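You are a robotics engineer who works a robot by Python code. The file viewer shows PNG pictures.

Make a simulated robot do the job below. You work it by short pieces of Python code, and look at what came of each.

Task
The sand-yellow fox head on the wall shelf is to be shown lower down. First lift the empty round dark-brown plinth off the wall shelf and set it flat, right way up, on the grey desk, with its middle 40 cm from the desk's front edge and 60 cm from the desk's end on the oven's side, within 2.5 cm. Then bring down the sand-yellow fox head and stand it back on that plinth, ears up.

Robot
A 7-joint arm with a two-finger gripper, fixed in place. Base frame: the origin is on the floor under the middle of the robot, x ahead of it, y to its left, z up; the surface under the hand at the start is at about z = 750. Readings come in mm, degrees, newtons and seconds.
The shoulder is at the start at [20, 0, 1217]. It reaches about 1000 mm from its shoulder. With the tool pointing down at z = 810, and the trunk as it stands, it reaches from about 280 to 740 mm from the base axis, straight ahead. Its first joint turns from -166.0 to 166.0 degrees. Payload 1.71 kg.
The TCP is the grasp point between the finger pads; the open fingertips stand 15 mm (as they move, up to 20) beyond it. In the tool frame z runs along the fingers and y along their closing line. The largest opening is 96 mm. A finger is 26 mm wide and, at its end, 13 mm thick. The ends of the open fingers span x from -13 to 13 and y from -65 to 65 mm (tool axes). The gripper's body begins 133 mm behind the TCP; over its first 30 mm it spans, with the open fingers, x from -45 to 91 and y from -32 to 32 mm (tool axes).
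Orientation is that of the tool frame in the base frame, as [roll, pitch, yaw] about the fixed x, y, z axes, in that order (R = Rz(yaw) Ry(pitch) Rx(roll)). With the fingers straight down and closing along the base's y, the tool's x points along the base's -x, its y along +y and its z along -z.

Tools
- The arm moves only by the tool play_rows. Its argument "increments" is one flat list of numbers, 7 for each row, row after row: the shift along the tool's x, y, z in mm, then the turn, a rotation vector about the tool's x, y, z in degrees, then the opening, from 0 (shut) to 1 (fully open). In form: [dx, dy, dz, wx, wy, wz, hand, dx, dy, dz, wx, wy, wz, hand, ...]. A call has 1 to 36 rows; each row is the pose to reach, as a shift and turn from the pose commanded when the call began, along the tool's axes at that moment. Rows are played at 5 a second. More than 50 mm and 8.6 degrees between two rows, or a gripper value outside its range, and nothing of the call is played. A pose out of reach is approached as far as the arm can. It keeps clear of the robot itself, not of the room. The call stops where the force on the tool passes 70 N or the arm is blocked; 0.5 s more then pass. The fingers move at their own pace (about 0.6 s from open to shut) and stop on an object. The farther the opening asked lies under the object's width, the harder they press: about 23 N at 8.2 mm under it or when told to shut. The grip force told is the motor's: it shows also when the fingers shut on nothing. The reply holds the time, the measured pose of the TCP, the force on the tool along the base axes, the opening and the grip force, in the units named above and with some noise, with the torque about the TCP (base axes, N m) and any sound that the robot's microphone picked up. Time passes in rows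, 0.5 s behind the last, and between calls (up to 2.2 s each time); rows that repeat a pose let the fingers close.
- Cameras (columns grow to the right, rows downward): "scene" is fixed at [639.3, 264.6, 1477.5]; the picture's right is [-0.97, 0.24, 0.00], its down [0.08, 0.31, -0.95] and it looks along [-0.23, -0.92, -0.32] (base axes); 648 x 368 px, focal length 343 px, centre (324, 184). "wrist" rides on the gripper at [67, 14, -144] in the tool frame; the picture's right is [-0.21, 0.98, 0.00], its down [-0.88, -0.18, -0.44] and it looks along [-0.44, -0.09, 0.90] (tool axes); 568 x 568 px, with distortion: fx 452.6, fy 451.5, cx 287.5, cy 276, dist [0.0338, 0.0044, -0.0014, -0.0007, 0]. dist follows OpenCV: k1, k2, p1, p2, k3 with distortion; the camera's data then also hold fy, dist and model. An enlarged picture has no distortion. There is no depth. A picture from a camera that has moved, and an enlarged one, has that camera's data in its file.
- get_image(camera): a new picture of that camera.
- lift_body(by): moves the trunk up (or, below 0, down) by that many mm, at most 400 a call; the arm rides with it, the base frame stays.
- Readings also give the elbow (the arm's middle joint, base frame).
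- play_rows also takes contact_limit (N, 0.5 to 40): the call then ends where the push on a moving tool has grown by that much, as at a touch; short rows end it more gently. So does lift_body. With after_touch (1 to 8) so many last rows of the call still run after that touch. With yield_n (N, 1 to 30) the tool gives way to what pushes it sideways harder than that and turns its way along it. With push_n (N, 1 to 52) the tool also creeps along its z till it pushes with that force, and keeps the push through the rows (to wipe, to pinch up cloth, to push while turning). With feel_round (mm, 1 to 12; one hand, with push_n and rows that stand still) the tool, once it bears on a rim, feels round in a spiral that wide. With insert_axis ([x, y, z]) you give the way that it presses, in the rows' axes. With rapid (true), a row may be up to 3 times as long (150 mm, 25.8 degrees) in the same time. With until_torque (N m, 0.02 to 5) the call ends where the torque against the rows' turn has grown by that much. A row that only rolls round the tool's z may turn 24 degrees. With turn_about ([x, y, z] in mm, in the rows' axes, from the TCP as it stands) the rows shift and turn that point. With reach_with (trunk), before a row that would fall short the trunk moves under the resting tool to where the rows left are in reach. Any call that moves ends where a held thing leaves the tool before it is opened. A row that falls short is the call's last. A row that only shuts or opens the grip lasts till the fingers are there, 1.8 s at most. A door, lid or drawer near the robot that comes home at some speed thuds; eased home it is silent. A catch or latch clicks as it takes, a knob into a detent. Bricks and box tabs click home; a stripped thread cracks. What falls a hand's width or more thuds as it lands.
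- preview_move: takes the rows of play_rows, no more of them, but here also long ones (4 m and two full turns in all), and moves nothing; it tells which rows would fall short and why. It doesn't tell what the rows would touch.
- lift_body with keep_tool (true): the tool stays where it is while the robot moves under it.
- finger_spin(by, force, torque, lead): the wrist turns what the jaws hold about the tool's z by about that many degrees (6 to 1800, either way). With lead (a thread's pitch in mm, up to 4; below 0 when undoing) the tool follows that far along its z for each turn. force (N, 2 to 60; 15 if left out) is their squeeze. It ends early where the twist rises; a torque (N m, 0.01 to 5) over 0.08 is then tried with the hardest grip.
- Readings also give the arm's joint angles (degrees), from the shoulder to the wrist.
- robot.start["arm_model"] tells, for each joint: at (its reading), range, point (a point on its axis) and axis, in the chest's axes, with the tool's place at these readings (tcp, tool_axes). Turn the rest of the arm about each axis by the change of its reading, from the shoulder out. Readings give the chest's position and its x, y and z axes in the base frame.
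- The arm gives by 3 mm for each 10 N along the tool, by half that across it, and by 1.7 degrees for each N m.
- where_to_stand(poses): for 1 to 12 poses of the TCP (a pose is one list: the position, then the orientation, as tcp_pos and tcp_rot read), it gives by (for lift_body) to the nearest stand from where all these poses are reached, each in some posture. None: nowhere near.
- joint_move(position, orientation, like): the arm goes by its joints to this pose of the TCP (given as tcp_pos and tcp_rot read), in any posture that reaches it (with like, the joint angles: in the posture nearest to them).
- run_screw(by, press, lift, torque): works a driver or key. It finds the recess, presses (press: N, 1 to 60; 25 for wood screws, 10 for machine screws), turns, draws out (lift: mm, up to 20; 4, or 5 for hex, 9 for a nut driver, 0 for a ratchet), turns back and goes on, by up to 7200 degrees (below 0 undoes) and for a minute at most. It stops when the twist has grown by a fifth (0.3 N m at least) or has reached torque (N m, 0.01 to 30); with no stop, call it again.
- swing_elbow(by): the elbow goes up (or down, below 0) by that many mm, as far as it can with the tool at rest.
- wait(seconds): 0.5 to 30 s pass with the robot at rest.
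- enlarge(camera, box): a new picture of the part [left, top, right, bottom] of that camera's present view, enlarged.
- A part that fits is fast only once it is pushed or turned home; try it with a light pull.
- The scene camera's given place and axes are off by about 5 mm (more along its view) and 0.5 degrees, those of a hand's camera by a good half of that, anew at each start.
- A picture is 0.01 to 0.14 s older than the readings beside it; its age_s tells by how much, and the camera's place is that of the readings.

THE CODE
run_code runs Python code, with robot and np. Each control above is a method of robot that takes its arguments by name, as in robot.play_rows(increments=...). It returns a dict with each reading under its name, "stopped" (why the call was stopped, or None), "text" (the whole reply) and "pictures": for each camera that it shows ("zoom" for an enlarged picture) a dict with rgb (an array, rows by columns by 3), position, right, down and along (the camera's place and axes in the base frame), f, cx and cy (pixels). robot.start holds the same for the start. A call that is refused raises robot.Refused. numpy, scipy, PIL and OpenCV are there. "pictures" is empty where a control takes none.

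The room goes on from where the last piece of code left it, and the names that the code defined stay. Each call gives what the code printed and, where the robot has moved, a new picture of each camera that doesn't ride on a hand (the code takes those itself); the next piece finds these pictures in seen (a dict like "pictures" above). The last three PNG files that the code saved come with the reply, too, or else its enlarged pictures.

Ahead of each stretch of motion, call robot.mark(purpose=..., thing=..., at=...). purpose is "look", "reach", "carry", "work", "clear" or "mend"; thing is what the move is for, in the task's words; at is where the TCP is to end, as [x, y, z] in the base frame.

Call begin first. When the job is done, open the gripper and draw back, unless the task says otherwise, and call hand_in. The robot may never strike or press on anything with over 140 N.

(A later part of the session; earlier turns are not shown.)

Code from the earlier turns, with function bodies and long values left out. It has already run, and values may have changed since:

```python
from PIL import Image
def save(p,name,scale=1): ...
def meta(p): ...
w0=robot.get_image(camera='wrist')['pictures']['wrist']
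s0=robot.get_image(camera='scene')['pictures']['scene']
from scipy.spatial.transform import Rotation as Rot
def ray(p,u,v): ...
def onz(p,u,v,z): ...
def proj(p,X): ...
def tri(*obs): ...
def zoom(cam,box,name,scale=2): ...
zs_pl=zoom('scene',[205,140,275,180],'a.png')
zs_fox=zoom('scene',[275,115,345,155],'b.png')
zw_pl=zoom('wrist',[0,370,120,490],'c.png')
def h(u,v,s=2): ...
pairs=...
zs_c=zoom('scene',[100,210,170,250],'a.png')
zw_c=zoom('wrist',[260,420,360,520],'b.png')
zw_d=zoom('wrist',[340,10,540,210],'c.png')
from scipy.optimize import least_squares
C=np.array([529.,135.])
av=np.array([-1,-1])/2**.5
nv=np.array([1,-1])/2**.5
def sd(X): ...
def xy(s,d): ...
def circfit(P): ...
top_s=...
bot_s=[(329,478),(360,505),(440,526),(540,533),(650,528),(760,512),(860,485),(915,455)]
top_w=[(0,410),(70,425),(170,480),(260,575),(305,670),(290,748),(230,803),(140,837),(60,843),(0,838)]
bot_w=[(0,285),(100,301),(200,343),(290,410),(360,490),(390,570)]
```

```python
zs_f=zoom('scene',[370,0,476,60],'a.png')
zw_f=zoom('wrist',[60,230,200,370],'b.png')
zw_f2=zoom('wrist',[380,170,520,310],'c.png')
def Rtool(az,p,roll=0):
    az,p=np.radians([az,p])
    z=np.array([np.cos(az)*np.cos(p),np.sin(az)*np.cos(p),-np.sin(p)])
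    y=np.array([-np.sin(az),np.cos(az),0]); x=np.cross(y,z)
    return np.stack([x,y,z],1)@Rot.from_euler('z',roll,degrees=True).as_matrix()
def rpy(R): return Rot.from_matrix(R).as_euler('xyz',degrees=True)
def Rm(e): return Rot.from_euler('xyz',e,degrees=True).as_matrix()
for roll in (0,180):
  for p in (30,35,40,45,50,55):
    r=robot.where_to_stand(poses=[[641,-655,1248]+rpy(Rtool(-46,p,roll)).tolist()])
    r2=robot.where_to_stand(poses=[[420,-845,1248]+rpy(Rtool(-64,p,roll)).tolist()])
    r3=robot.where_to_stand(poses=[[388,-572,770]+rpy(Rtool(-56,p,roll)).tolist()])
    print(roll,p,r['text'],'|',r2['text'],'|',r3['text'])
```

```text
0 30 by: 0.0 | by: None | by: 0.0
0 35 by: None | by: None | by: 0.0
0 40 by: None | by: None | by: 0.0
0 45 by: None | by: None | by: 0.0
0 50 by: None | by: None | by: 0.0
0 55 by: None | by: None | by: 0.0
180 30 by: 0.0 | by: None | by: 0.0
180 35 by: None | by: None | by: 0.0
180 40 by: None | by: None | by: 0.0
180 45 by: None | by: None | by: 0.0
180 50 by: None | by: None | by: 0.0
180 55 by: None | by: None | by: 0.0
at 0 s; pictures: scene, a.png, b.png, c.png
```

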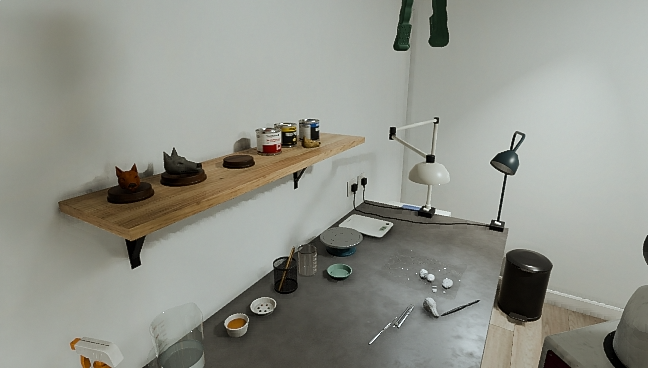

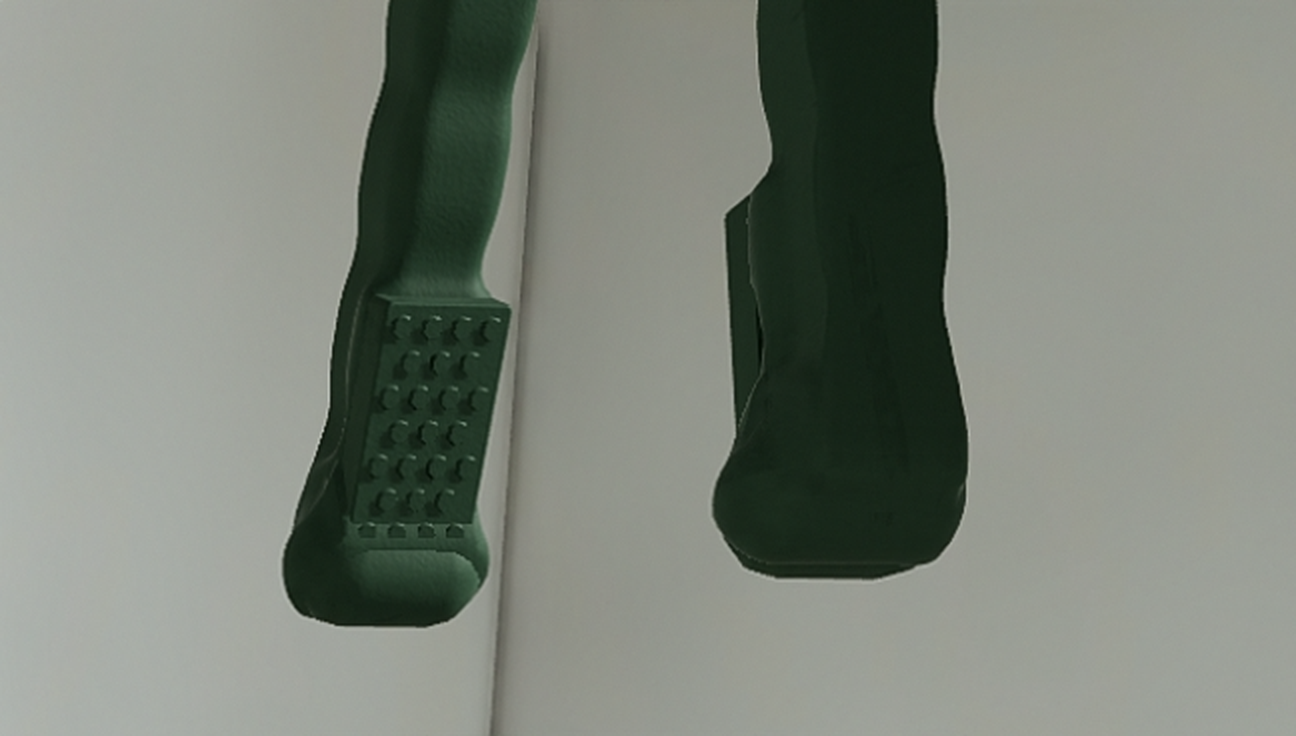

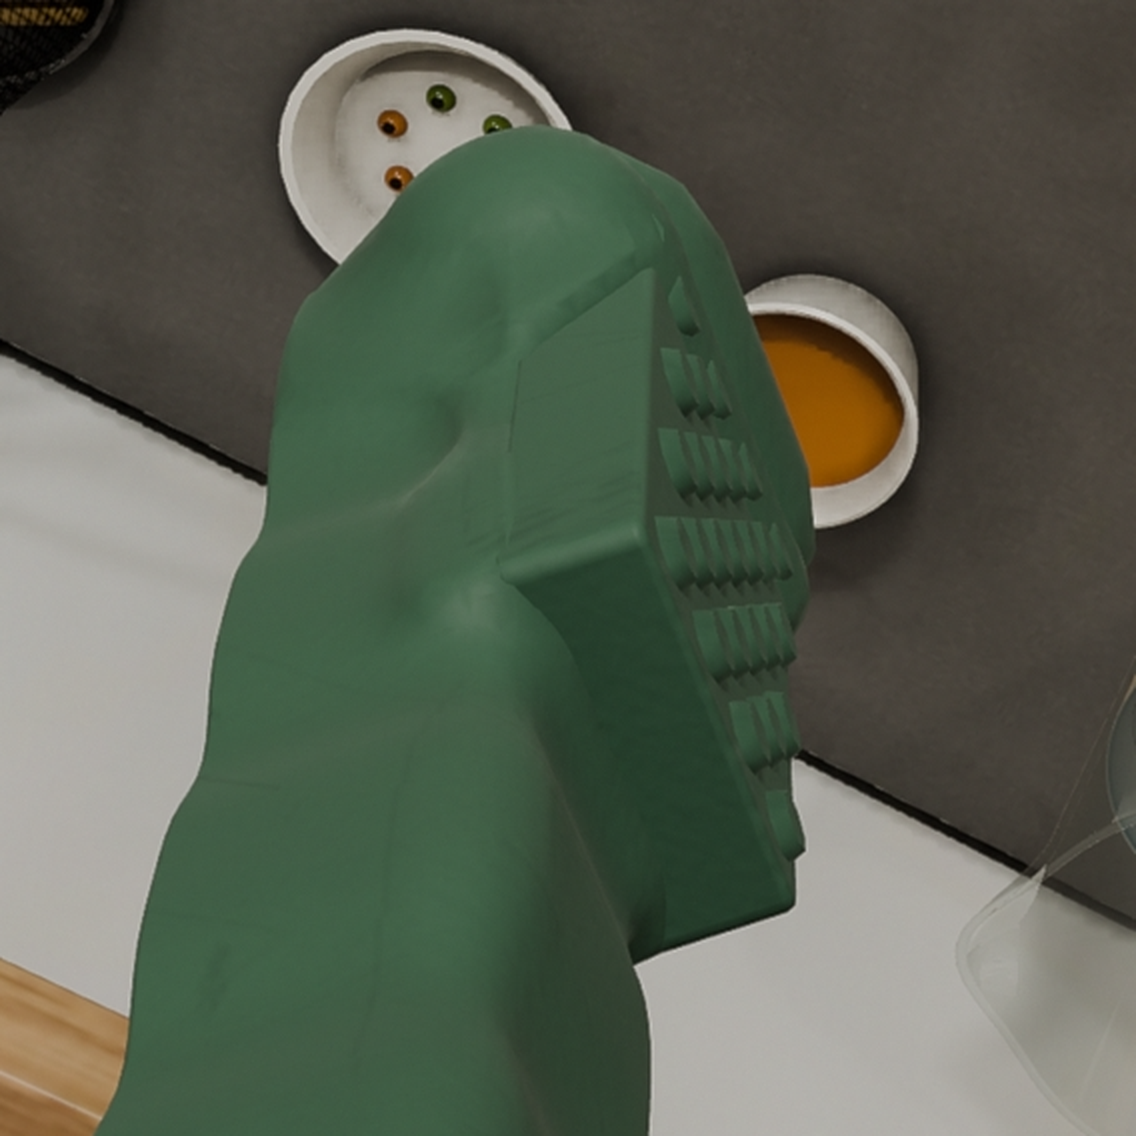

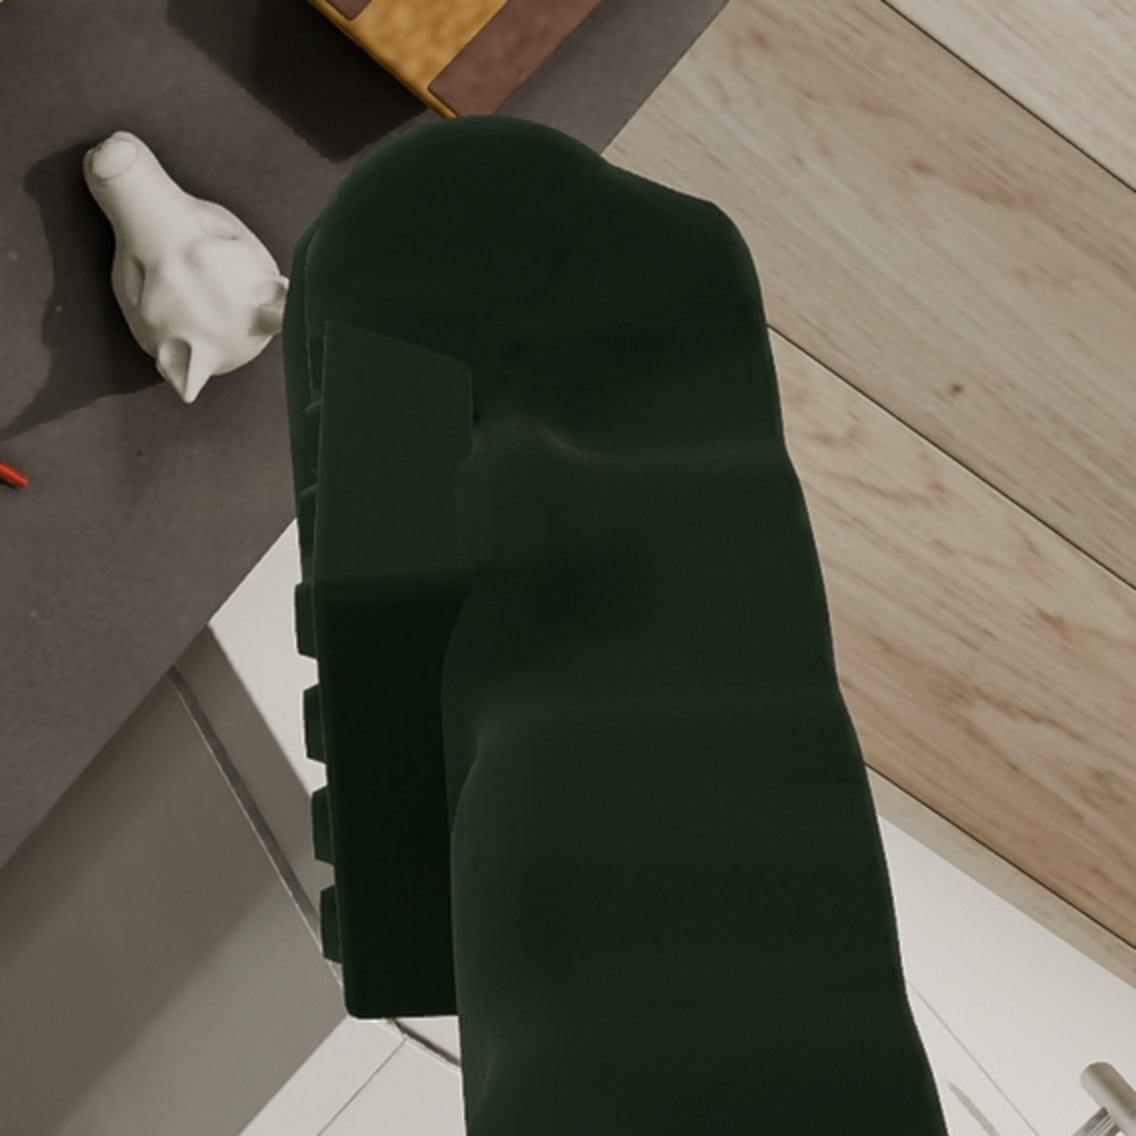

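```python
AM=robot.start['arm_model']
Q0=np.array(AM['at']);PT=np.array(AM['point']);AX=np.array(AM['axis']);AX/=np.linalg.norm(AX,axis=1)[:,None];RG=np.array(AM['range'])
CH=np.array(robot.start['chest position']);CA=np.array(robot.start['chest axes']).T
def fk(q,ch=None,ca=None):
    ch=CH if ch is None else np.array(ch); ca=CA if ca is None else ca
    R=np.eye(3);t=np.zeros(3);pts=[]
    for i in range(7):
        pts.append(R@PT[i]+t)
        Ri=Rot.from_rotvec(AX[i]*np.radians(q[i]-Q0[i])).as_matrix()
        t=R@(PT[i]-Ri@PT[i])+t;R=R@Ri
    p=R@np.array(AM['tcp'])+t
    return ch+ca@p, ca@R@np.array(AM['tool_axes']).T, np.array([ch+ca@x for x in pts])
print(fk(Q0))
def ik(p,R,q0,ch=None,w=0.02):
    def f(q):
        a,b,_=fk(q,ch); return np.r_[a-p,5*np.degrees(Rot.from_matrix(b@R.T).as_rotvec()),w*(q-q0)]
    r=least_squares(f,np.clip(q0,RG[:,0]+.1,RG[:,1]-.1),bounds=(RG[:,0],RG[:,1])); return r.x,np.linalg.norm(r.fun[:6])
for roll in (0,180):
  for p in (10,15,20,22,24,26,28,30,32,34):
    r=robot.where_to_stand(poses=[[641,-655,1245]+rpy(Rtool(-46,p,roll)).tolist()])
    r2=robot.where_to_stand(poses=[[420,-835,1248]+rpy(Rtool(-64,p,roll)).tolist()])
    r3=robot.where_to_stand(poses=[[388,-572,770]+rpy(Rtool(-56,p,roll)).tolist()])
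    print(roll,p,r['text'],'|',r2['text'],'|',r3['text'])
for p in (20,25,30,35):
    print(p,ik(np.array([641,-655,1245]),Rtool(-46,p),np.array([45,50,0,50,0,20,0.])),ik(np.array([420,-835,1248]),Rtool(-64,p),np.array([64,50,0,50,0,20,0.])))
```

```text
(array([ 342.35, -243.73, 1517.59]), array([[-1.  ,  0.  ,  0.02],
       [ 0.  ,  1.  , -0.  ],
       [-0.02, -0.  , -1.  ]]), array([[  20.5 ,   -0.18, 1047.87],
       [  20.51,   -0.2 , 1217.3 ],
       [  35.79,  -13.01, 1336.37],
       [ 101.81,  -65.34, 1608.02],
       [ 169.11, -116.55, 1685.51],
       [ 338.01, -243.66, 1774.61],
       [ 339.25, -243.65, 1704.57]]))
0 10 by: 0.0 | by: 0.0 | by: 0.0
0 15 by: 0.0 | by: 0.0 | by: 0.0
0 20 by: 0.0 | by: 0.0 | by: 0.0
0 22 by: 0.0 | by: 0.0 | by: 0.0
0 24 by: 0.0 | by: 0.0 | by: 0.0
0 26 by: 0.0 | by: None | by: 0.0
0 28 by: 0.0 | by: None | by: 0.0
0 30 by: 0.0 | by: None | by: 0.0
0 32 by: 0.0 | by: None | by: 0.0
0 34 by: None | by: None | by: 0.0
180 10 by: 0.0 | by: 0.0 | by: 0.0
180 15 by: 0.0 | by: 0.0 | by: 0.0
180 20 by: 0.0 | by: 0.0 | by: 0.0
180 22 by: 0.0 | by: 0.0 | by: 0.0
180 24 by: 0.0 | by: 0.0 | by: 0.0
180 26 by: 0.0 | by: None | by: 0.0
180 28 by: 0.0 | by: None | by: 0.0
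180 30 by: 0.0 | by: None | by: 0.0
180 32 by: 0.0 | by: None | by: 0.0
180 34 by: None | by: None | by: 0.0
20 (array([47.49, 51.25,  1.56, 63.54, -0.97, -4.76, -0.36]), np.float64(0.005940003137854859)) (array([65.13, 55.45,  1.31, 54.35, -0.57,  0.21, -0.58]), np.float64(0.004030229839342661))
25 (array([47.39, 51.7 ,  1.45, 58.96, -0.38,  4.35, -0.87]), np.float64(0.004167565504542868)) (array([64.98, 56.44,  1.07, 48.74, -0.14,  9.83, -0.85]), np.float64(0.0015660050484353522))
30 (array([47.16, 52.94,  1.08, 53.02,  0.09, 14.05, -1.1 ]), np.float64(0.0016546693255566742)) (array([64.8 , 58.6 ,  0.75, 40.89,  0.12, 20.51, -0.88]), np.float64(0.003830398728970268))
35 (array([46.95, 55.23,  0.69, 45.13,  0.32, 24.64, -1.09]), np.float64(0.002820879903894902)) (array([64.65, 63.2 ,  0.46, 28.09,  0.23, 33.72, -0.8 ]), np.float64(0.01959578998636987))
at 0 s; pictures: scene
```

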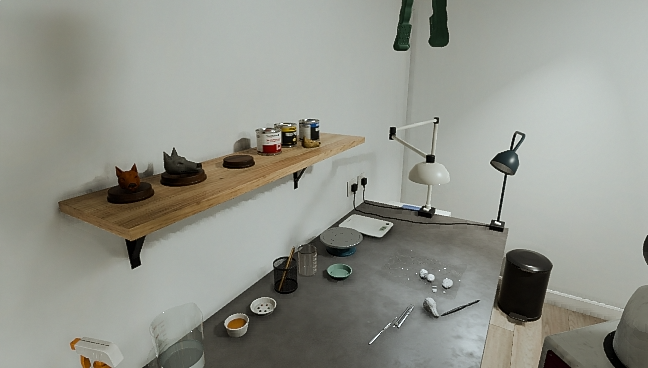

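```python
from scipy.spatial.transform import Slerp
cur={'p':np.array(robot.start['tcp_pos'],float),'R':Rm(robot.start['tcp_rot'])}
def rows_of(poses,p0=None,R0=None):
    p0=cur['p'] if p0 is None else p0; R0=cur['R'] if R0 is None else R0
    out=[]
    for p,R,g in poses:
        out+=list(R0.T@(np.array(p)-p0))+list(np.degrees(Rot.from_matrix(R0.T@R).as_rotvec()))+[g]
    return [round(float(x),3) for x in out]
for roll in (0,179,-179):
  for p in (25,30,35,40,45):
    R=Rtool(-46,p,roll);P=np.array([641,-655,1245.])
    r=robot.preview_move(increments=rows_of([(np.array([450,-400,1400]),Rtool(-30,60,roll/2),1),(P-100*R[:,2],R,1),(P,R,1)]))
    print(roll,p,r['text'])
```

```text
0 25 every row is in reach
0 30 every row is in reach
0 35 every row is in reach
0 40 every row is in reach
0 45 would fall short: row 3 (row 3: the arm is stretched; short by 7.0 mm and 0.0 degrees; the last pose is in reach with the trunk moved by 50.0 mm; with reach_with the robot looks for a place from which the rows are in reach)
179 25 every row is in reach
179 30 every row is in reach
179 35 every row is in reach
179 40 every row is in reach
179 45 would fall short: row 3 (row 3: joint 7 at its end (1 is at the shoulder); short by 13.0 mm and 0.0 degrees; the last pose is in reach with the trunk moved by 50.0 mm; with reach_with the robot looks for a place from which the rows are in reach)
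-179 25 every row is in reach
-179 30 every row is in reach
-179 35 every row is in reach
-179 40 every row is in reach
-179 45 would fall short: row 3 (row 3: joint 7 at its end (1 is at the shoulder); short by 9.0 mm and 0.0 degrees; the last pose is in reach with the trunk moved by 50.0 mm; with reach_with the robot looks for a place from which the rows are in reach)
at 0 s; pictures: scene
```

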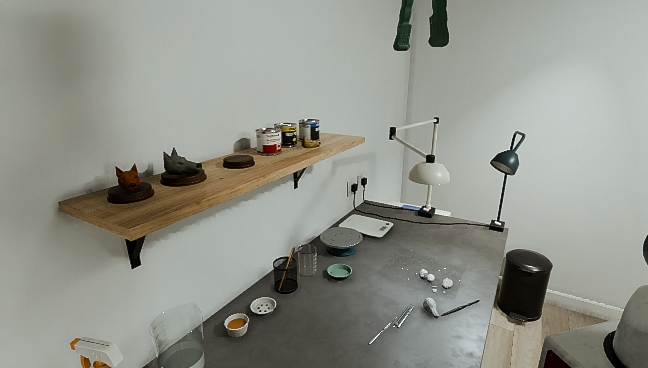

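```python
def totool(p,P,R):
    q=dict(p); q['position']=R.T@(np.array(p['position'])-P)
    for k in ('right','down','along'): q[k]=R.T@np.array(p[k])
    return q
def mirror(p):
    q=dict(p); M=np.array([1,-1,1.])
    for k in ('position','right','down','along'): q[k]=np.array(p[k])*M
    return q
P0=cur['p'].copy();R0=cur['R'].copy()
L=totool(zw_f,P0,R0);Rr=totool(zw_f2,P0,R0);S=totool(zs_f,P0,R0)
print(meta(L))
for k,a,b,c in [('rear near',(640,535),(318,590),(510,307)),('rear far',(793,905),(348,1015),(390,304)),('front near',(655,268),(328,320),(472,523))]:
    print(k,tri((L,*h(*a)),(mirror(Rr),*h(*b))),tri((L,*h(*a)),(S,*h(*c))))
print(tri((Rr,*h(348,1015)),(S,*h(725,216))))
def ony(p,u,v,y):
    o,d=ray(p,u,v); return o+d*(y-o[1])/d[1]
for c in [(340,625),(430,626),(470,605),(488,565),(360,550),(460,552)]: print(c,ony(S,*h(*c),-50))
for az in (-64,-55,-50,-45,-40,-35):
  for p in (15,20,25,30,35):
    R=Rtool(az,p);P=np.array([425,-835,1248.])
    r=robot.preview_move(increments=rows_of([(np.array([350,-500,1400]),Rtool(-40,60),1),(P-100*R[:,2],R,1),(P,R,1)]))
    print(az,p,r['text'][:170])
```

```text
{'position': array([  66.53,   15.08, -142.4 ]), 'right': array([-0.2 ,  0.98,  0.  ]), 'down': array([-0.88, -0.18, -0.44]), 'along': array([-0.43, -0.09,  0.9 ]), 'f': 1836.0, 'cx': 918.0, 'cy': 186.3, 'age_s': 0.034}
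rear near (array([ 12.34, -40.82, -25.37]), [0.1, 0.1]) (array([ 11.18, -40.81, -28.37]), [2.4, 2.4])
rear far (array([ -4.03, -40.43, -25.96]), [0.0, 0.0]) (array([ -5.7 , -40.98, -27.97]), [2.7, 2.7])
front near (array([ 12.82, -47.53,  -0.72]), [0.1, 0.1]) (array([ 11.54, -47.89,  -2.82]), [2.2, 2.2])
(array([ -4.14,  39.05, -29.41]), [2.0, 2.0])
(340, 625) [ -7.94 -50.     9.05]
(430, 626) [  5.28 -50.     9.04]
(470, 605) [ 10.97 -50.     6.33]
(488, 565) [ 13.19 -50.     1.26]
(360, 550) [ -5.74 -50.    -0.36]
(460, 552) [  8.92 -50.    -0.31]
-64 15 every row is in reach
-64 20 every row is in reach
-64 25 every row is in reach
-64 30 every row is in reach
-64 35 every row is in reach
-55 15 every row is in reach
-55 20 every row is in reach
-55 25 every row is in reach
-55 30 every row is in reach
-55 35 every row is in reach
-50 15 every row is in reach
-50 20 every row is in reach
-50 25 every row is in reach
-50 30 every row is in reach
-50 35 every row is in reach
-45 15 every row is in reach
-45 20 every row is in reach
-45 25 every row is in reach
-45 30 every row is in reach
-45 35 would fall short: row 3 (row 3: the arm is stretched; short by 11.0 mm and 0.0 degrees; the last pose is in reach with the trunk moved by 50.0 mm; with reach_with the rob
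-40 15 every row is in reach
-40 20 every row is in reach
-40 25 every row is in reach
-40 30 every row is in reach
-40 35 would fall short: row 3 (row 3: the arm is stretched; short by 27.0 mm and 0.0 degrees; no clear posture reaches the last pose from here; it does with the tool turned by 
-35 15 every row is in reach
-35 20 every row is in reach
-35 25 every row is in reach
-35 30 would fall short: row 3 (row 3: the arm is stretched; short by 23.0 mm and 0.0 degrees; no clear posture reaches the last pose from here; it does with the tool turned by 
-35 35 would fall short: row 3 (row 3: the arm is stretched; short by 55.0 mm and 0.0 degrees; no clear posture reaches the last pose from here; it does with the tool turned by
at 0 s; pictures: scene
```

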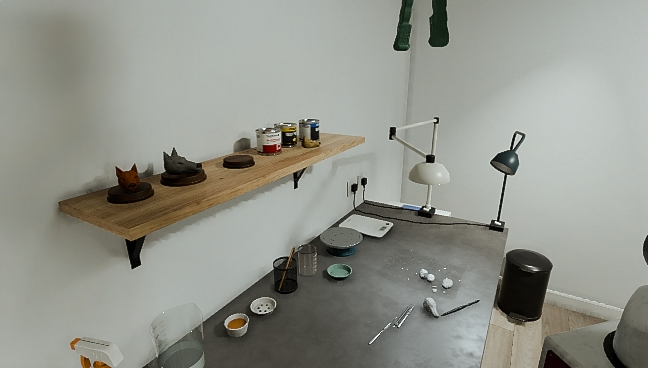

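```python
from scipy.special import comb
def bez(ctrl,t):
    n=len(ctrl)-1; t=np.atleast_1d(t)[:,None]
    return sum(comb(n,i)*t**i*(1-t)**(n-i)*np.array(c,float) for i,c in enumerate(ctrl))
def timed(Ps,Rs,Gs,vmax=40,wmax=6.5,ramp=3,ramp_end=None):
    ramp_end=ramp if ramp_end is None else ramp_end
    dp=np.linalg.norm(np.diff(Ps,axis=0),axis=1); dr=np.degrees((Rs[1:]*Rs[:-1].inv()).magnitude())
    c=np.r_[0,np.cumsum(np.maximum(np.maximum(dp/vmax,dr/wmax),1e-9))]
    for n in range(1,200):
        k=np.arange(1,n+1); v=np.minimum(1,np.minimum(k/(ramp+1),(n+1-k)/(ramp_end+1)))
        if v.sum()>=c[-1]: break
    s=np.minimum(np.cumsum(v)/v.sum()*c[-1],c[-1]); sl=Slerp(c,Rs)
    return [(np.array([np.interp(x,c,Ps[:,j]) for j in range(3)]),sl(x).as_matrix(),float(np.interp(x,c,Gs))) for x in s]
def path(ctrl,R1,g1,g0=None,rot=(0,1),**kw):
    t=np.linspace(0,1,300); Ps=bez([cur['p']]+list(ctrl),t)
    u=np.clip((t-rot[0])/(rot[1]-rot[0]),0,1)
    if rot!=(0,1): u=u*u*(3-2*u)
    Rs=Slerp([0,1],Rot.from_matrix([cur['R'],R1]))(u)
    g0=g1 if g0 is None else g0
    return timed(Ps,Rs,g0+(g1-g0)*t,**kw)
log=[]
def play(poses,**kw):
    r=robot.play_rows(increments=rows_of(poses),**kw); log.append(r)
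    if r['stopped']: cur['p']=np.array(r['tcp_pos'],float);cur['R']=Rm(r['tcp_rot'])
    else: cur['p']=np.array(poses[-1][0],float);cur['R']=poses[-1][1]
    print(r['text']); print('stopped:',r['stopped'],'aim',poses[-1][0],rpy(poses[-1][1])); return r
Rp=Rtool(-46,38); up=np.array([np.cos(np.radians(-46)),np.sin(np.radians(-46)),0])
Gp=np.array([641,-657,1227+23.])-4*up
pre=Gp-100*Rp[:,2]
ps=path([pre-130*Rp[:,2]+[0,0,10],pre],Rp,1)
print(len(ps),robot.preview_move(increments=rows_of(ps))['text'])
robot.mark(purpose='reach',thing='empty round dark-brown plinth',at=Gp.round(1).tolist())
r=play(ps)
w1=robot.get_image(camera='wrist')['pictures']['wrist']; save(w1,'w1.png',2); print(meta(w1))
print(fk(r['joint angles'],r['chest position'],np.array(r['chest axes']).T)[:2])
```

```text
16 every row is in reach
t: 4.5
tcp_pos: [581.0, -596.7, 1310.5]
tcp_rot: [-179.8, 52.0, 134.0]
ft_force: [0.4, -0.4, -0.7]
wrist_torque: [0.02, 0.0, 0.05]
finger_gap: 95.7
grip_force: 0.2
joint angles: [45.7, 35.4, -5.1, 69.3, 13.1, 23.3, -11.6]
elbow: [204.6, -189.9, 1523.5]
joints allow a turn about the tool's z of: [210.0, -210.0]
trunk travel left (down, up): [-297.0, 89.0]
chest position: [20.8, -0.4, 1216.8]
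chest axes: [[0.9999, 0.0, -0.0166], [0.0, 1.0, 0.0002], [0.0166, -0.0002, 0.9999]]
stopped: None aim [ 583.48 -597.44 1311.57] [180.  52. 134.]
{'position': array([ 483.5, -475.4, 1347. ]), 'right': array([0.79, 0.59, 0.16]), 'down': array([ 0.  , -0.26,  0.96]), 'along': array([ 0.61, -0.77, -0.21]), 'f': 452.6, 'cx': 287.5, 'cy': 276.0, 'fy': 451.5, 'dist': array([ 0.03,  0.  , -0.  , -0.  ,  0.  ]), 'model': 'radial', 'age_s': 0.048}
(array([ 560.41, -596.65, 1319.23]), array([[-0.42,  0.72,  0.56],
       [ 0.44,  0.69, -0.57],
       [-0.79,  0.01, -0.61]]))
at 4 s; pictures: scene, w1.png
```

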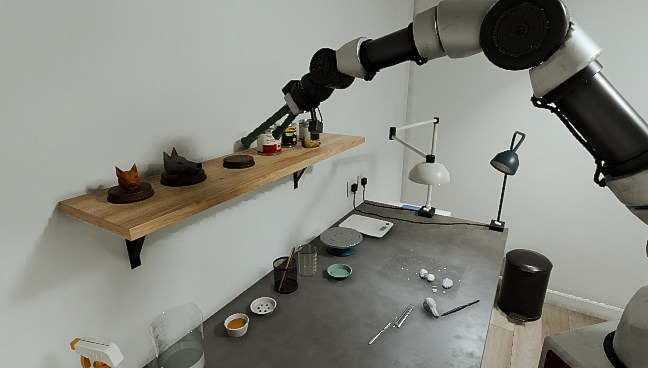

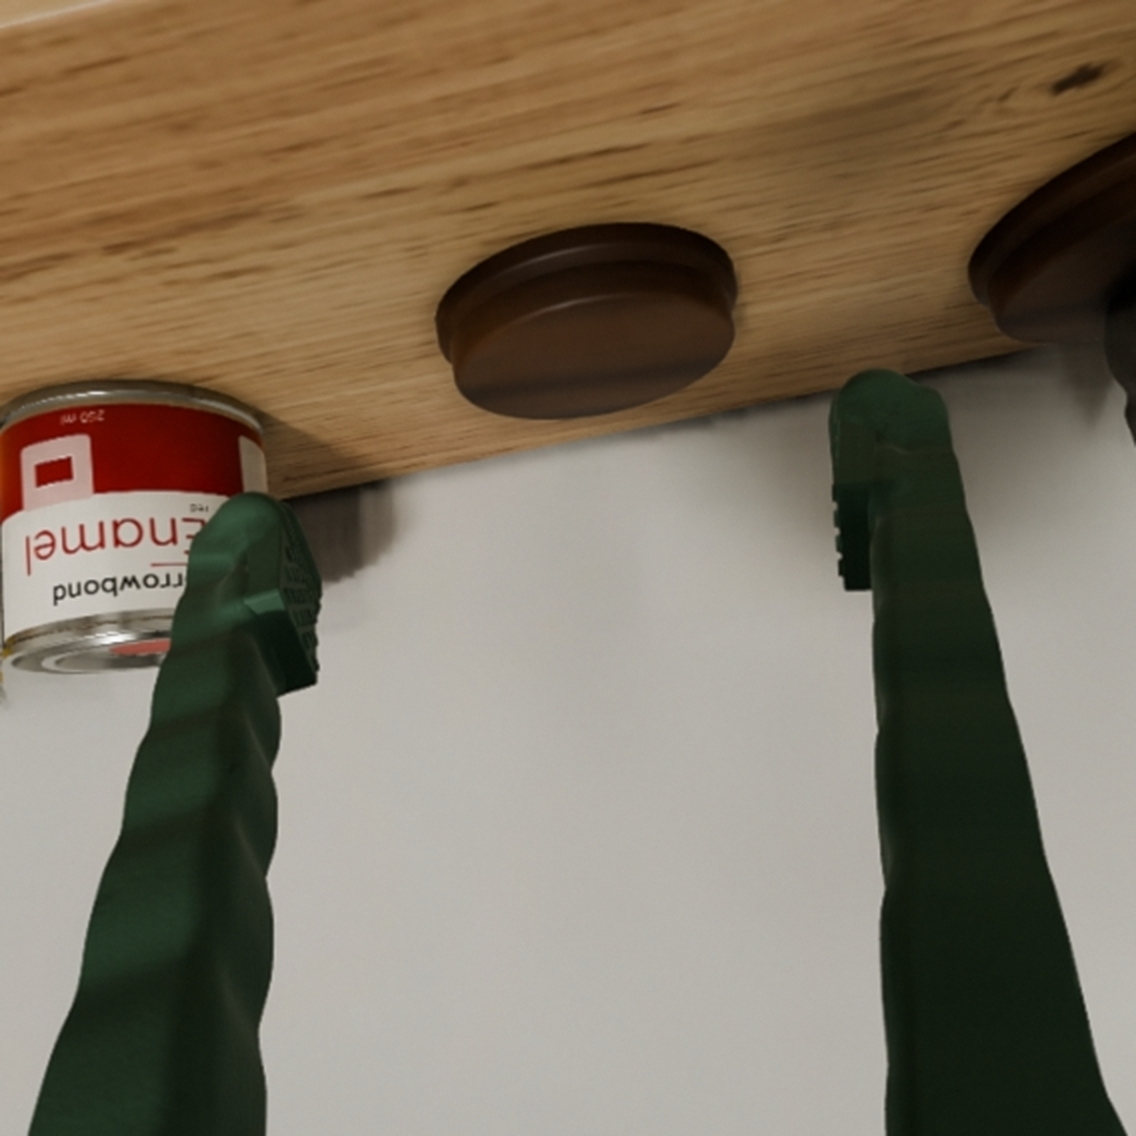

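```python
zw1=zoom('wrist',[200,70,390,260],'a.png'); print(meta(zw1))
zs1=zoom('scene',[215,85,345,175],'b.png')
r=robot.get_image(camera='wrist'); print(r['text'])
```

```text
{'position': array([ 483.5, -475.4, 1347. ]), 'right': array([0.79, 0.59, 0.16]), 'down': array([ 0.  , -0.26,  0.96]), 'along': array([ 0.61, -0.77, -0.21]), 'f': 1354.9, 'cx': 261.5, 'cy': 614.2, 'age_s': 0.048}
taken
at 4 s; pictures: a.png, b.png
```

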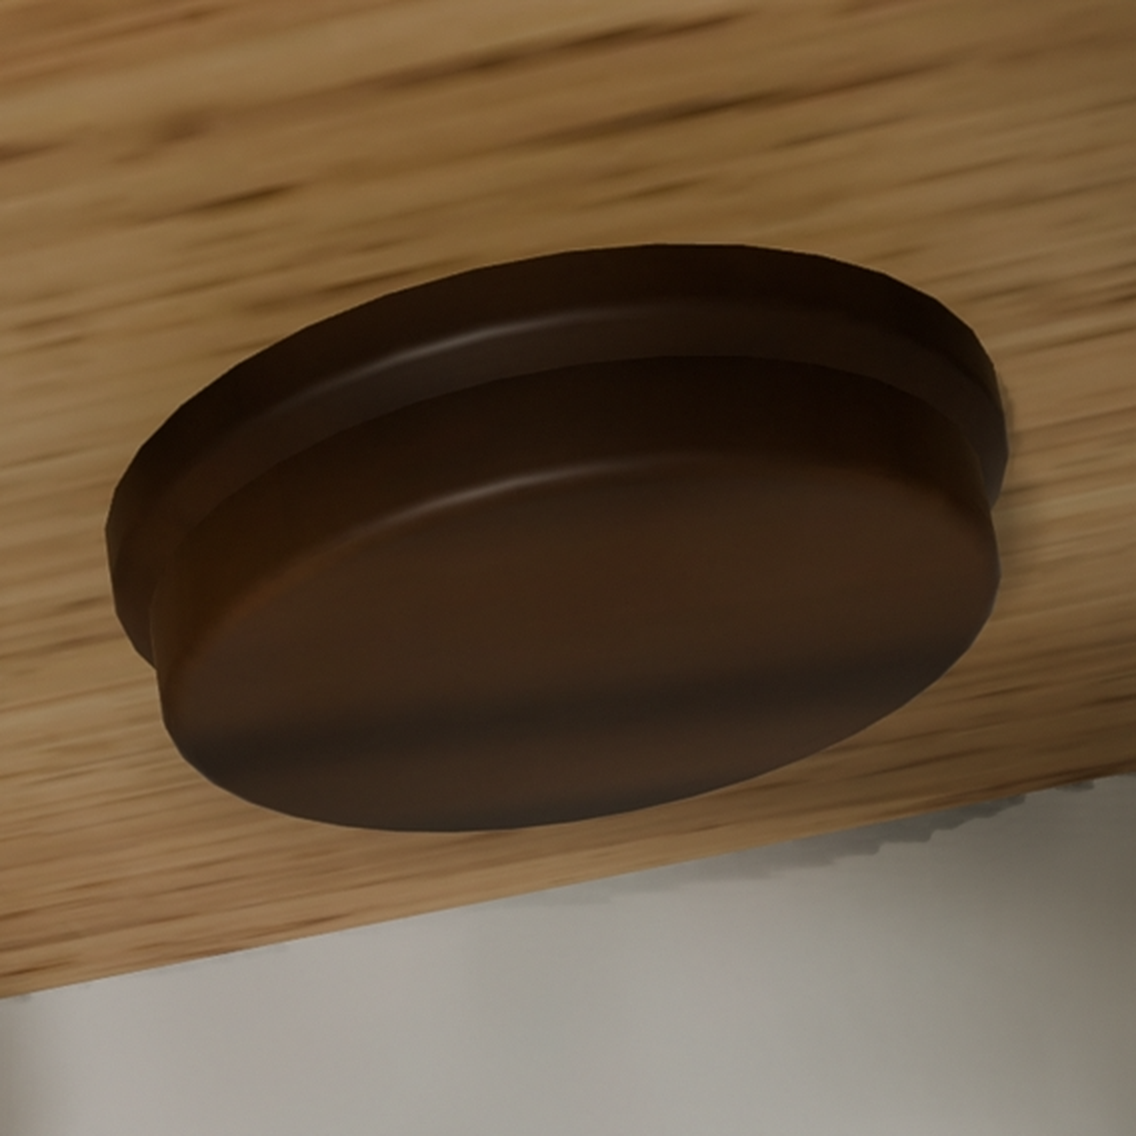

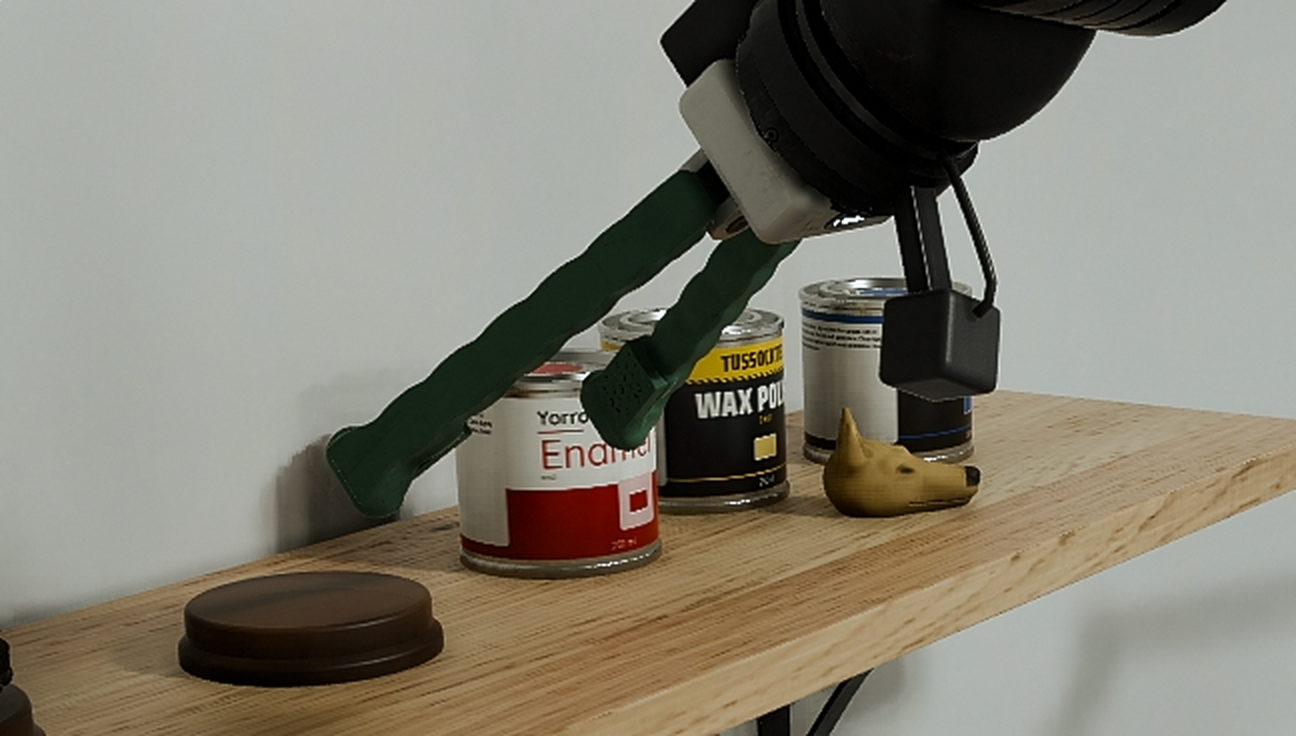

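```python
P1=np.array(log[-1]['tcp_pos']);R1=Rm(log[-1]['tcp_rot'])
print(meta(totool(zw1,P1,R1)))
top_w1=[(165,718),(185,758),(240,797),(330,823),(440,831),(560,823),(690,797),(810,754),(910,697),(975,635),(1000,575)]
top_w1n=[(230,612),(340,545),(480,487),(600,462),(720,455),(850,466),(950,505)]
bot_w1=[(106,528),(116,487),(140,450),(180,408),(240,365),(310,325),(385,295),(470,269),(565,252),(660,244),(745,245),(820,256),(885,274),(935,298),(972,328),(993,362)]
def corr(p,e,Rt=np.eye(3)):
    q=dict(p); dR=Rot.from_rotvec(Rt@np.radians(e[3:])).as_matrix()
    q['position']=np.array(p['position'])+Rt@e[:3]
    for k in ('right','down','along'): q[k]=dR@np.array(p[k])
    return q
def rres(p,uv,X):
    o,d=ray(p,*h(*uv)); v=X-o; return v-d*(v@d)
def cres(p,pts,c,z,r):
    out=[]
    th=np.linspace(0,2*np.pi,721); Q=np.c_[c[0]+r*np.cos(th),c[1]+r*np.sin(th),np.full(721,z)]
    for q in pts:
        o,d=ray(p,*h(*q)); V=Q-o; D=V-np.outer(V@d,d); i=np.argmin((D**2).sum(1))
        t=np.array([-np.sin(th[i]),np.cos(th[i]),0]); n=np.cross(t,d); n/=np.linalg.norm(n); out.append(D[i]@n)
    return np.array(out)
def F(x,show=False):
    ew,es=x[:6],x[6:12];c=x[12:14];zs,H,rt,rb=x[14:18];cor=np.r_[x[18:20],zs];nd=x[20:23]
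    wx,yr,zr,yf,zf=x[23:28]
    W0=lambda p:corr(p,ew,R0);W1=lambda p:corr(p,ew,R1);Sc=lambda p:corr(p,es)
    Lt=totool(W0(zw_f),P0,R0);Rt=totool(W0(zw_f2),P0,R0);St=totool(Sc(zs_f),P0,R0)
    A=np.array
    res=[ew[:3]/2,ew[3:]/.25,es[:3]/5,es[3:]/.5,
     cres(Sc(zs_pl),top_s,c,zs+H,rt)/.7,cres(Sc(zs_pl),bot_s,c,zs,rb)/.5,
     cres(W0(zw_pl),top_w,c,zs+H,rt)/.9,cres(W0(zw_pl),bot_w,c,zs,rb)/.7,
     cres(W1(zw1),top_w1,c,zs+H,rt)/.5,cres(W1(zw1),top_w1n,c,zs+H,rt)/.9,cres(W1(zw1),bot_w1,c,zs,rb)/.4,
     rres(Sc(zs_c),(538,358),cor)/1,rres(W0(zw_c),(604,674),cor)/1,
     rres(Sc(s0),(738,688),nd)/2.5,rres(W0(w0),(350,191),nd)/2,[(nd[2]-753)/5]]
    for X,a,b,cc in [(A([wx,-yr,zr]),(640,535),(318,590),(510,307)),(A([-wx,-yr,zr]),(793,905),(348,1015),(390,304)),(A([wx,-yf,zf]),(655,268),(328,320),(472,523))]:
        res+=[rres(Lt,a,X)/.4,rres(Rt,b,X*[1,-1,1])/.4,rres(St,cc,X)/.7]
    if show:
        for q in res: print(np.round(q,1))
    return np.concatenate(res)
x0=np.r_[np.zeros(12),641,-657,1227,19,39,43,823,-303,331,-450,750,8.7,43,-19,50,7]
sol=least_squares(F,x0,diff_step=None,x_scale=1.0); X=sol.x; print(X); F(X,True)
print(np.sqrt(np.diag(np.linalg.inv(sol.jac.T@sol.jac))))
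```

```text
{'position': array([  66.66,   13.62, -144.65]), 'right': array([-0.2 ,  0.98,  0.  ]), 'down': array([-0.88, -0.18, -0.44]), 'along': array([-0.43, -0.09,  0.9 ]), 'f': 1354.9, 'cx': 261.5, 'cy': 614.2, 'age_s': 0.048}
[  -2.88   -0.42    0.44   -0.21   -0.25   -0.1    -2.01   -8.59   -3.79
   -0.03   -0.21   -0.13  642.62 -652.04 1231.15   16.9    38.63   41.96
  818.16 -299.26  337.5  -444.57  753.88    8.52   41.07  -24.09   48.13
    1.41]
[-1.4 -0.2  0.2]
[-0.8 -1.  -0.4]
[-0.4 -1.7 -0.8]
[-0.1 -0.4 -0.3]
[-0.1 -1.   0.2  0.4  0.  -0.2 -0.8 -0.2  0.2 -0.4 -0.7 -0.5 -0.1]
[-0.2  0.   0.4  0.4  0.1 -0.3 -0.3 -0.1]
[-0.1  0.6  0.2 -0.4  0.6  0.8 -0.2 -0.3 -0.4 -0.3]
[-0.2  0.1 -0.3 -1.  -0.5  0.1]
[ 0.4 -0.1 -0.1  0.1  0.2  0.4  0.5  0.2 -0.3 -0.4  0.2]
[-0.3 -0.3  0.4  0.4  0.2  0.1 -0.2]
[ 0.   0.3  0.  -0.  -0.2  0.1  0.1  0.2 -0.  -0.1  0.  -0.1 -0.   0.1
  0.3  0.3]
[-0.5 -0.2  0.2]
[0.5 0.2 0.6]
[ 0.2 -0.  -0.1]
[-0.2  0.  -0. ]
[0.2]
[0.4 0.1 0.2]
[-0.1 -0.2 -0. ]
[0.1 0.1 0. ]
[-0.2 -0.1 -0.2]
[ 0.1  0.3 -0. ]
[-0.1 -0.  -0. ]
[-0.4 -0.1 -0.2]
[ 0.  -0.2  0.1]
[-0.3 -0.2  0.2]
[0.86 0.33 1.32 0.13 0.14 0.1  3.19 2.43 2.82 0.14 0.15 0.23 1.35 1.74
 1.27 0.28 0.34 0.4  2.26 1.51 2.37 2.83 3.96 0.22 0.55 1.9  0.65 2.05]
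at 4 s; pictures: none, as the robot has not moved
```

```python
CAMT=np.array([67,14,-144.])
P0=np.array(w0['position'])-R0@CAMT
sol=least_squares(F,X); X=sol.x; print(X, 2*sol.cost)
EW=X[:6];ES=X[6:12]
for i in range(3): print(meta(robot.get_image(camera='wrist')['pictures']['wrist'])['position'])
print(np.array(w1['position'])-R1@CAMT, cur['p'])
# fingertip outline of near finger from scene, in the tool frame
P1c=np.array(w1['position'])-R1@CAMT
St=totool(corr(zs1,ES),P1c,R1)
for c in [(327,450),(335,432),(350,428),(345,490),(362,513),(385,517),(400,510),(410,485)]:
    q=ony(St,*h(*c),58); print(c,q,(R1@q)[2])
St0=totool(corr(zs_f,ES),P0,R0)
for c in [(340,625),(430,626),(470,605),(488,565),(360,550),(460,552)]: print(c,ony(St0,*h(*c),-52))
W0d=corr(zw_d,EW,R0)
for k,b in {'corner':(899,714),'f1':(140,116),'f2':(500,400),'e1':(655,1008)}.items(): print(k,onz(W0d,*h(*b),750))
for k,a in {'corner far':(1016,457),'front':(962,734)}.items(): print(k,onz(corr(s0,ES),*h(*a),750))
```

```text
[  -3.17    0.73   -0.04   -0.19   -0.27   -0.11   -1.77   -7.85   -3.59
   -0.05   -0.24   -0.11  643.18 -651.08 1231.81   16.9    38.62   41.93
  818.58 -298.24  338.22 -443.93  754.18    8.54   41.17  -25.94   48.23
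   -0.43] 18.27630195124767
[ 483.5 -475.4 1347. ]
[ 483.5 -475.4 1347. ]
[ 483.5 -475.4 1347. ]
[ 580.52 -596.74 1311.17] [ 583.48 -597.44 1311.57]
(327, 450) [-11.87  58.    11.79] 1.9673793489167826
(335, 432) [-13.95  58.     5.31] 7.602744715104172
(350, 428) [-11.58  58.    -0.6 ] 9.37013290337618
(345, 490) [ 0.51 58.   13.98] -9.130490387776995
(362, 513) [ 9.03 58.   12.95] -15.211212694303084
(385, 517) [14.68 58.    5.93] -15.339498912622135
(400, 510) [16.27 58.   -0.59] -12.586641700177713
(410, 485) [13.01 58.   -9.03] -4.814775638282929
(340, 625) [ -7.53 -52.    11.93]
(430, 626) [  5.56 -52.    11.97]
(470, 605) [ 11.2  -52.     9.31]
(488, 565) [ 13.42 -52.     4.31]
(360, 550) [ -5.3  -52.     2.63]
(460, 552) [  9.2  -52.     2.74]
corner [536.46 140.06 750.  ]
f1 [306.71 -88.11 750.  ]
f2 [410.3   14.65 750.  ]
e1 [622.18  54.78 750.  ]
corner far [-562.38 -959.8   750.  ]
front [  87.41 -305.35  750.  ]
at 4 s; pictures: none, as the robot has not moved
```

```python
cur['p']=(P1+P1c)/2
Gp=np.array([643,-651.3,1231.5+20.5])-3.5*up
robot.mark(purpose='reach',thing='empty round dark-brown plinth',at=Gp.round(1).tolist())
r=play(path([Gp-18*Rp[:,2]],Rp,1,vmax=25,ramp=1,ramp_end=2))
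w2=robot.get_image(camera='wrist')['pictures']['wrist']; R2=Rm(r['tcp_rot']); P2c=np.array(w2['position'])-R2@CAMT; print(P2c)
from PIL import ImageDraw
def overlay(p,curves,name,scale=2):
    im=Image.fromarray(np.asarray(p['rgb']).astype(np.uint8)); im=im.resize((im.width*scale,im.height*scale),Image.LANCZOS); d=ImageDraw.Draw(im)
    for c in curves:
        for u,v in (proj(p,np.array(c,float))+.5)*scale-.5: d.ellipse([u-1.5,v-1.5,u+1.5,v+1.5],fill=(0,255,255))
    im.save(name)
def circ(c,z,r,n=48):
    th=np.linspace(0,2*np.pi,n,endpoint=False); return np.c_[c[0]+r*np.cos(th),c[1]+r*np.sin(th),np.full(n,z)]
overlay(corr(w2,EW,R2),[circ(X[12:14],X[14],X[17]),circ(X[12:14],X[14]+X[15],X[16])],'a.png')
zs2=zoom('scene',[205,130,295,180],'b.png')
```

```text
t: 5.9
tcp_pos: [629.7, -638.8, 1262.5]
tcp_rot: [-179.7, 51.8, 134.1]
ft_force: [-0.3, 0.0, 0.2]
wrist_torque: [-0.01, -0.02, 0.0]
finger_gap: 95.7
grip_force: 0.0
joint angles: [45.2, 48.3, -6.2, 53.0, 12.8, 26.7, -9.3]
elbow: [248.2, -233.1, 1456.6]
joints allow a turn about the tool's z of: [200.0, -200.0]
trunk travel left (down, up): [-297.0, 89.0]
chest position: [20.7, -0.1, 1216.8]
chest axes: [[0.9999, 0.0, -0.0165], [0.0, 1.0, -0.0001], [0.0165, 0.0001, 0.9999]]
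stopped: None aim [ 630.72 -638.58 1263.08] [180.  52. 134.]
[ 629.35 -638.14 1262.25]
at 6 s; pictures: scene, a.png, b.png
```

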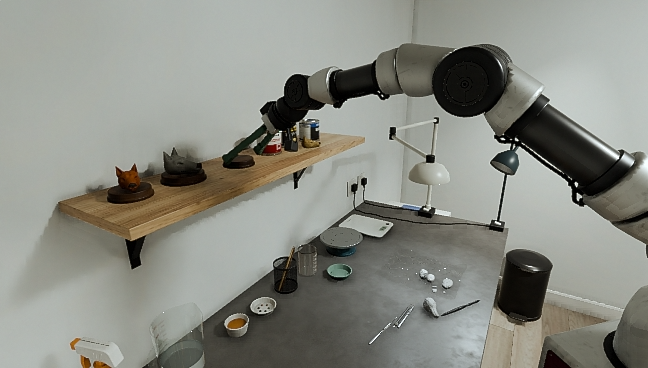

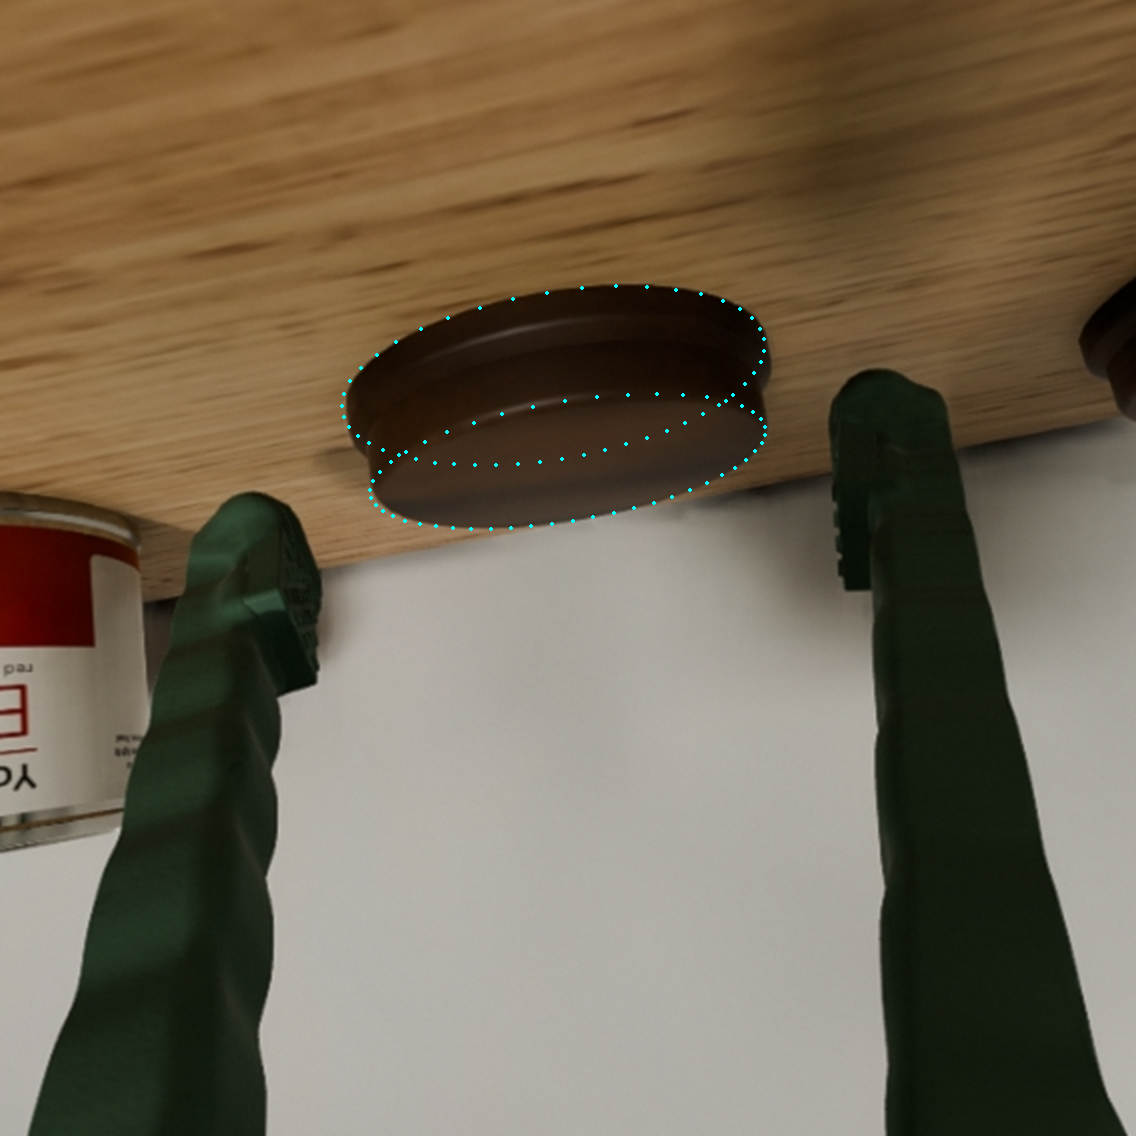

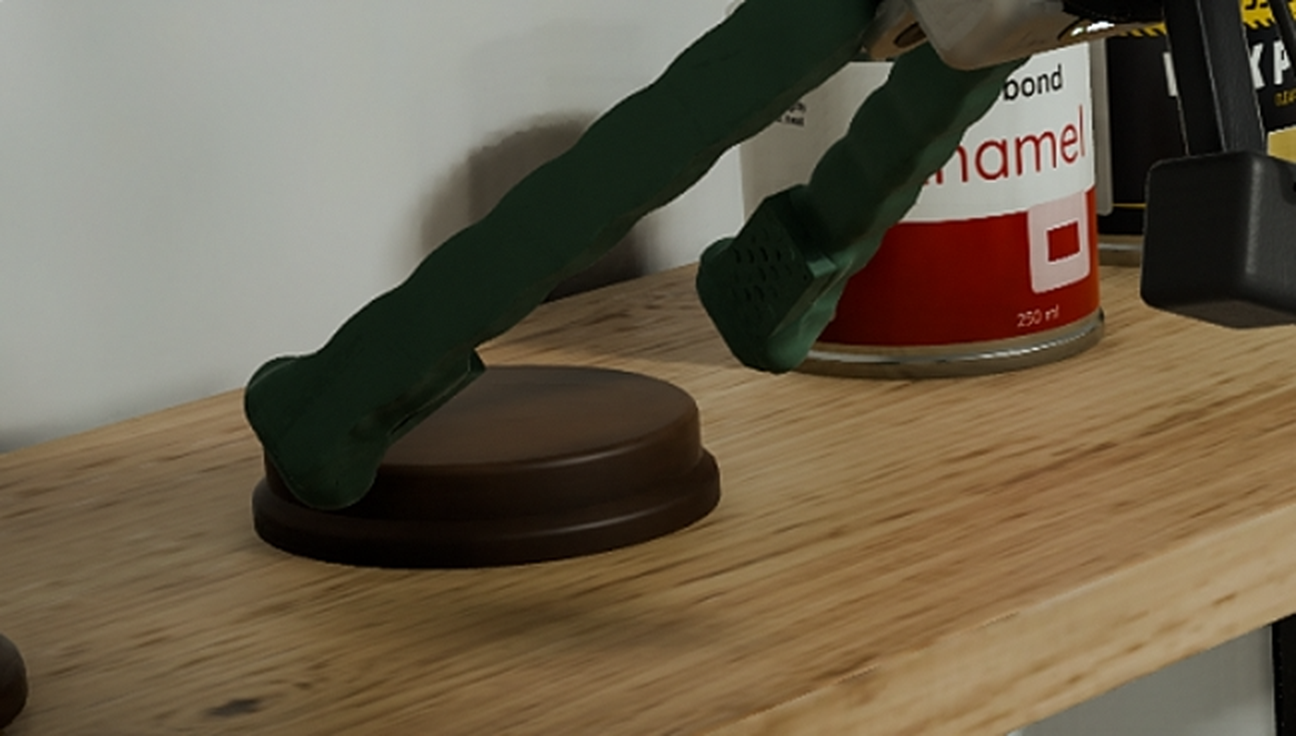

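```python
cur['p']=(np.array(r['tcp_pos'])+P2c)/2
r=play(path([Gp],Rp,1,vmax=5,ramp=0,ramp_end=1),contact_limit=5)
if not r['stopped']:
    r=play([(cur['p'],cur['R'],0.66)])
w3=robot.get_image(camera='wrist')['pictures']['wrist']; R3=Rm(r['tcp_rot']); P3c=np.array(w3['position'])-R3@CAMT; print(P3c)
overlay(corr(w3,EW,R3),[circ(X[12:14],X[14],X[17]),circ(X[12:14],X[14]+X[15],X[16])],'a.png')
zs3=zoom('scene',[205,130,295,180],'b.png')
```

```text
t: 8.1
tcp_pos: [642.8, -648.8, 1252.5]
tcp_rot: [-179.7, 51.8, 134.1]
ft_force: [-0.5, 0.1, 0.2]
wrist_torque: [0.0, 0.0, -0.01]
finger_gap: 95.7
grip_force: 0.1
joint angles: [45.0, 52.4, -6.9, 46.4, 12.7, 29.2, -8.2]
elbow: [260.7, -245.7, 1433.1]
joints allow a turn about the tool's z of: [190.0, -190.0]
trunk travel left (down, up): [-297.0, 89.0]
chest position: [21.0, -0.2, 1216.8]
chest axes: [[0.9999, 0.0, -0.0168], [0.0, 1.0, 0.0], [0.0168, 0.0, 0.9999]]
stopped: None aim [ 640.57 -648.78 1252.  ] [180.  52. 134.]
t: 8.6
tcp_pos: [643.6, -649.3, 1254.0]
tcp_rot: [-179.8, 51.8, 134.2]
ft_force: [0.3, 0.5, 0.1]
mean force: [0.27, -0.16, 0.46]
wrist_torque: [0.02, 0.02, -0.01]
finger_gap: 77.2
grip_force: 23.3
joint angles: [45.0, 52.6, -7.0, 45.8, 12.6, 29.7, -8.2]
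elbow: [257.9, -245.5, 1431.1]
joints allow a turn about the tool's z of: [190.0, -190.0]
trunk travel left (down, up): [-297.0, 89.0]
chest position: [20.9, -0.3, 1216.8]
chest axes: [[0.9999, 0.0, -0.0166], [0.0, 1.0, 0.0], [0.0166, 0.0, 0.9999]]
stopped: None aim [ 640.57 -648.78 1252.  ] [180.  52. 134.]
[ 643.96 -648.91 1253.63]
at 9 s; pictures: scene, a.png, b.png
```

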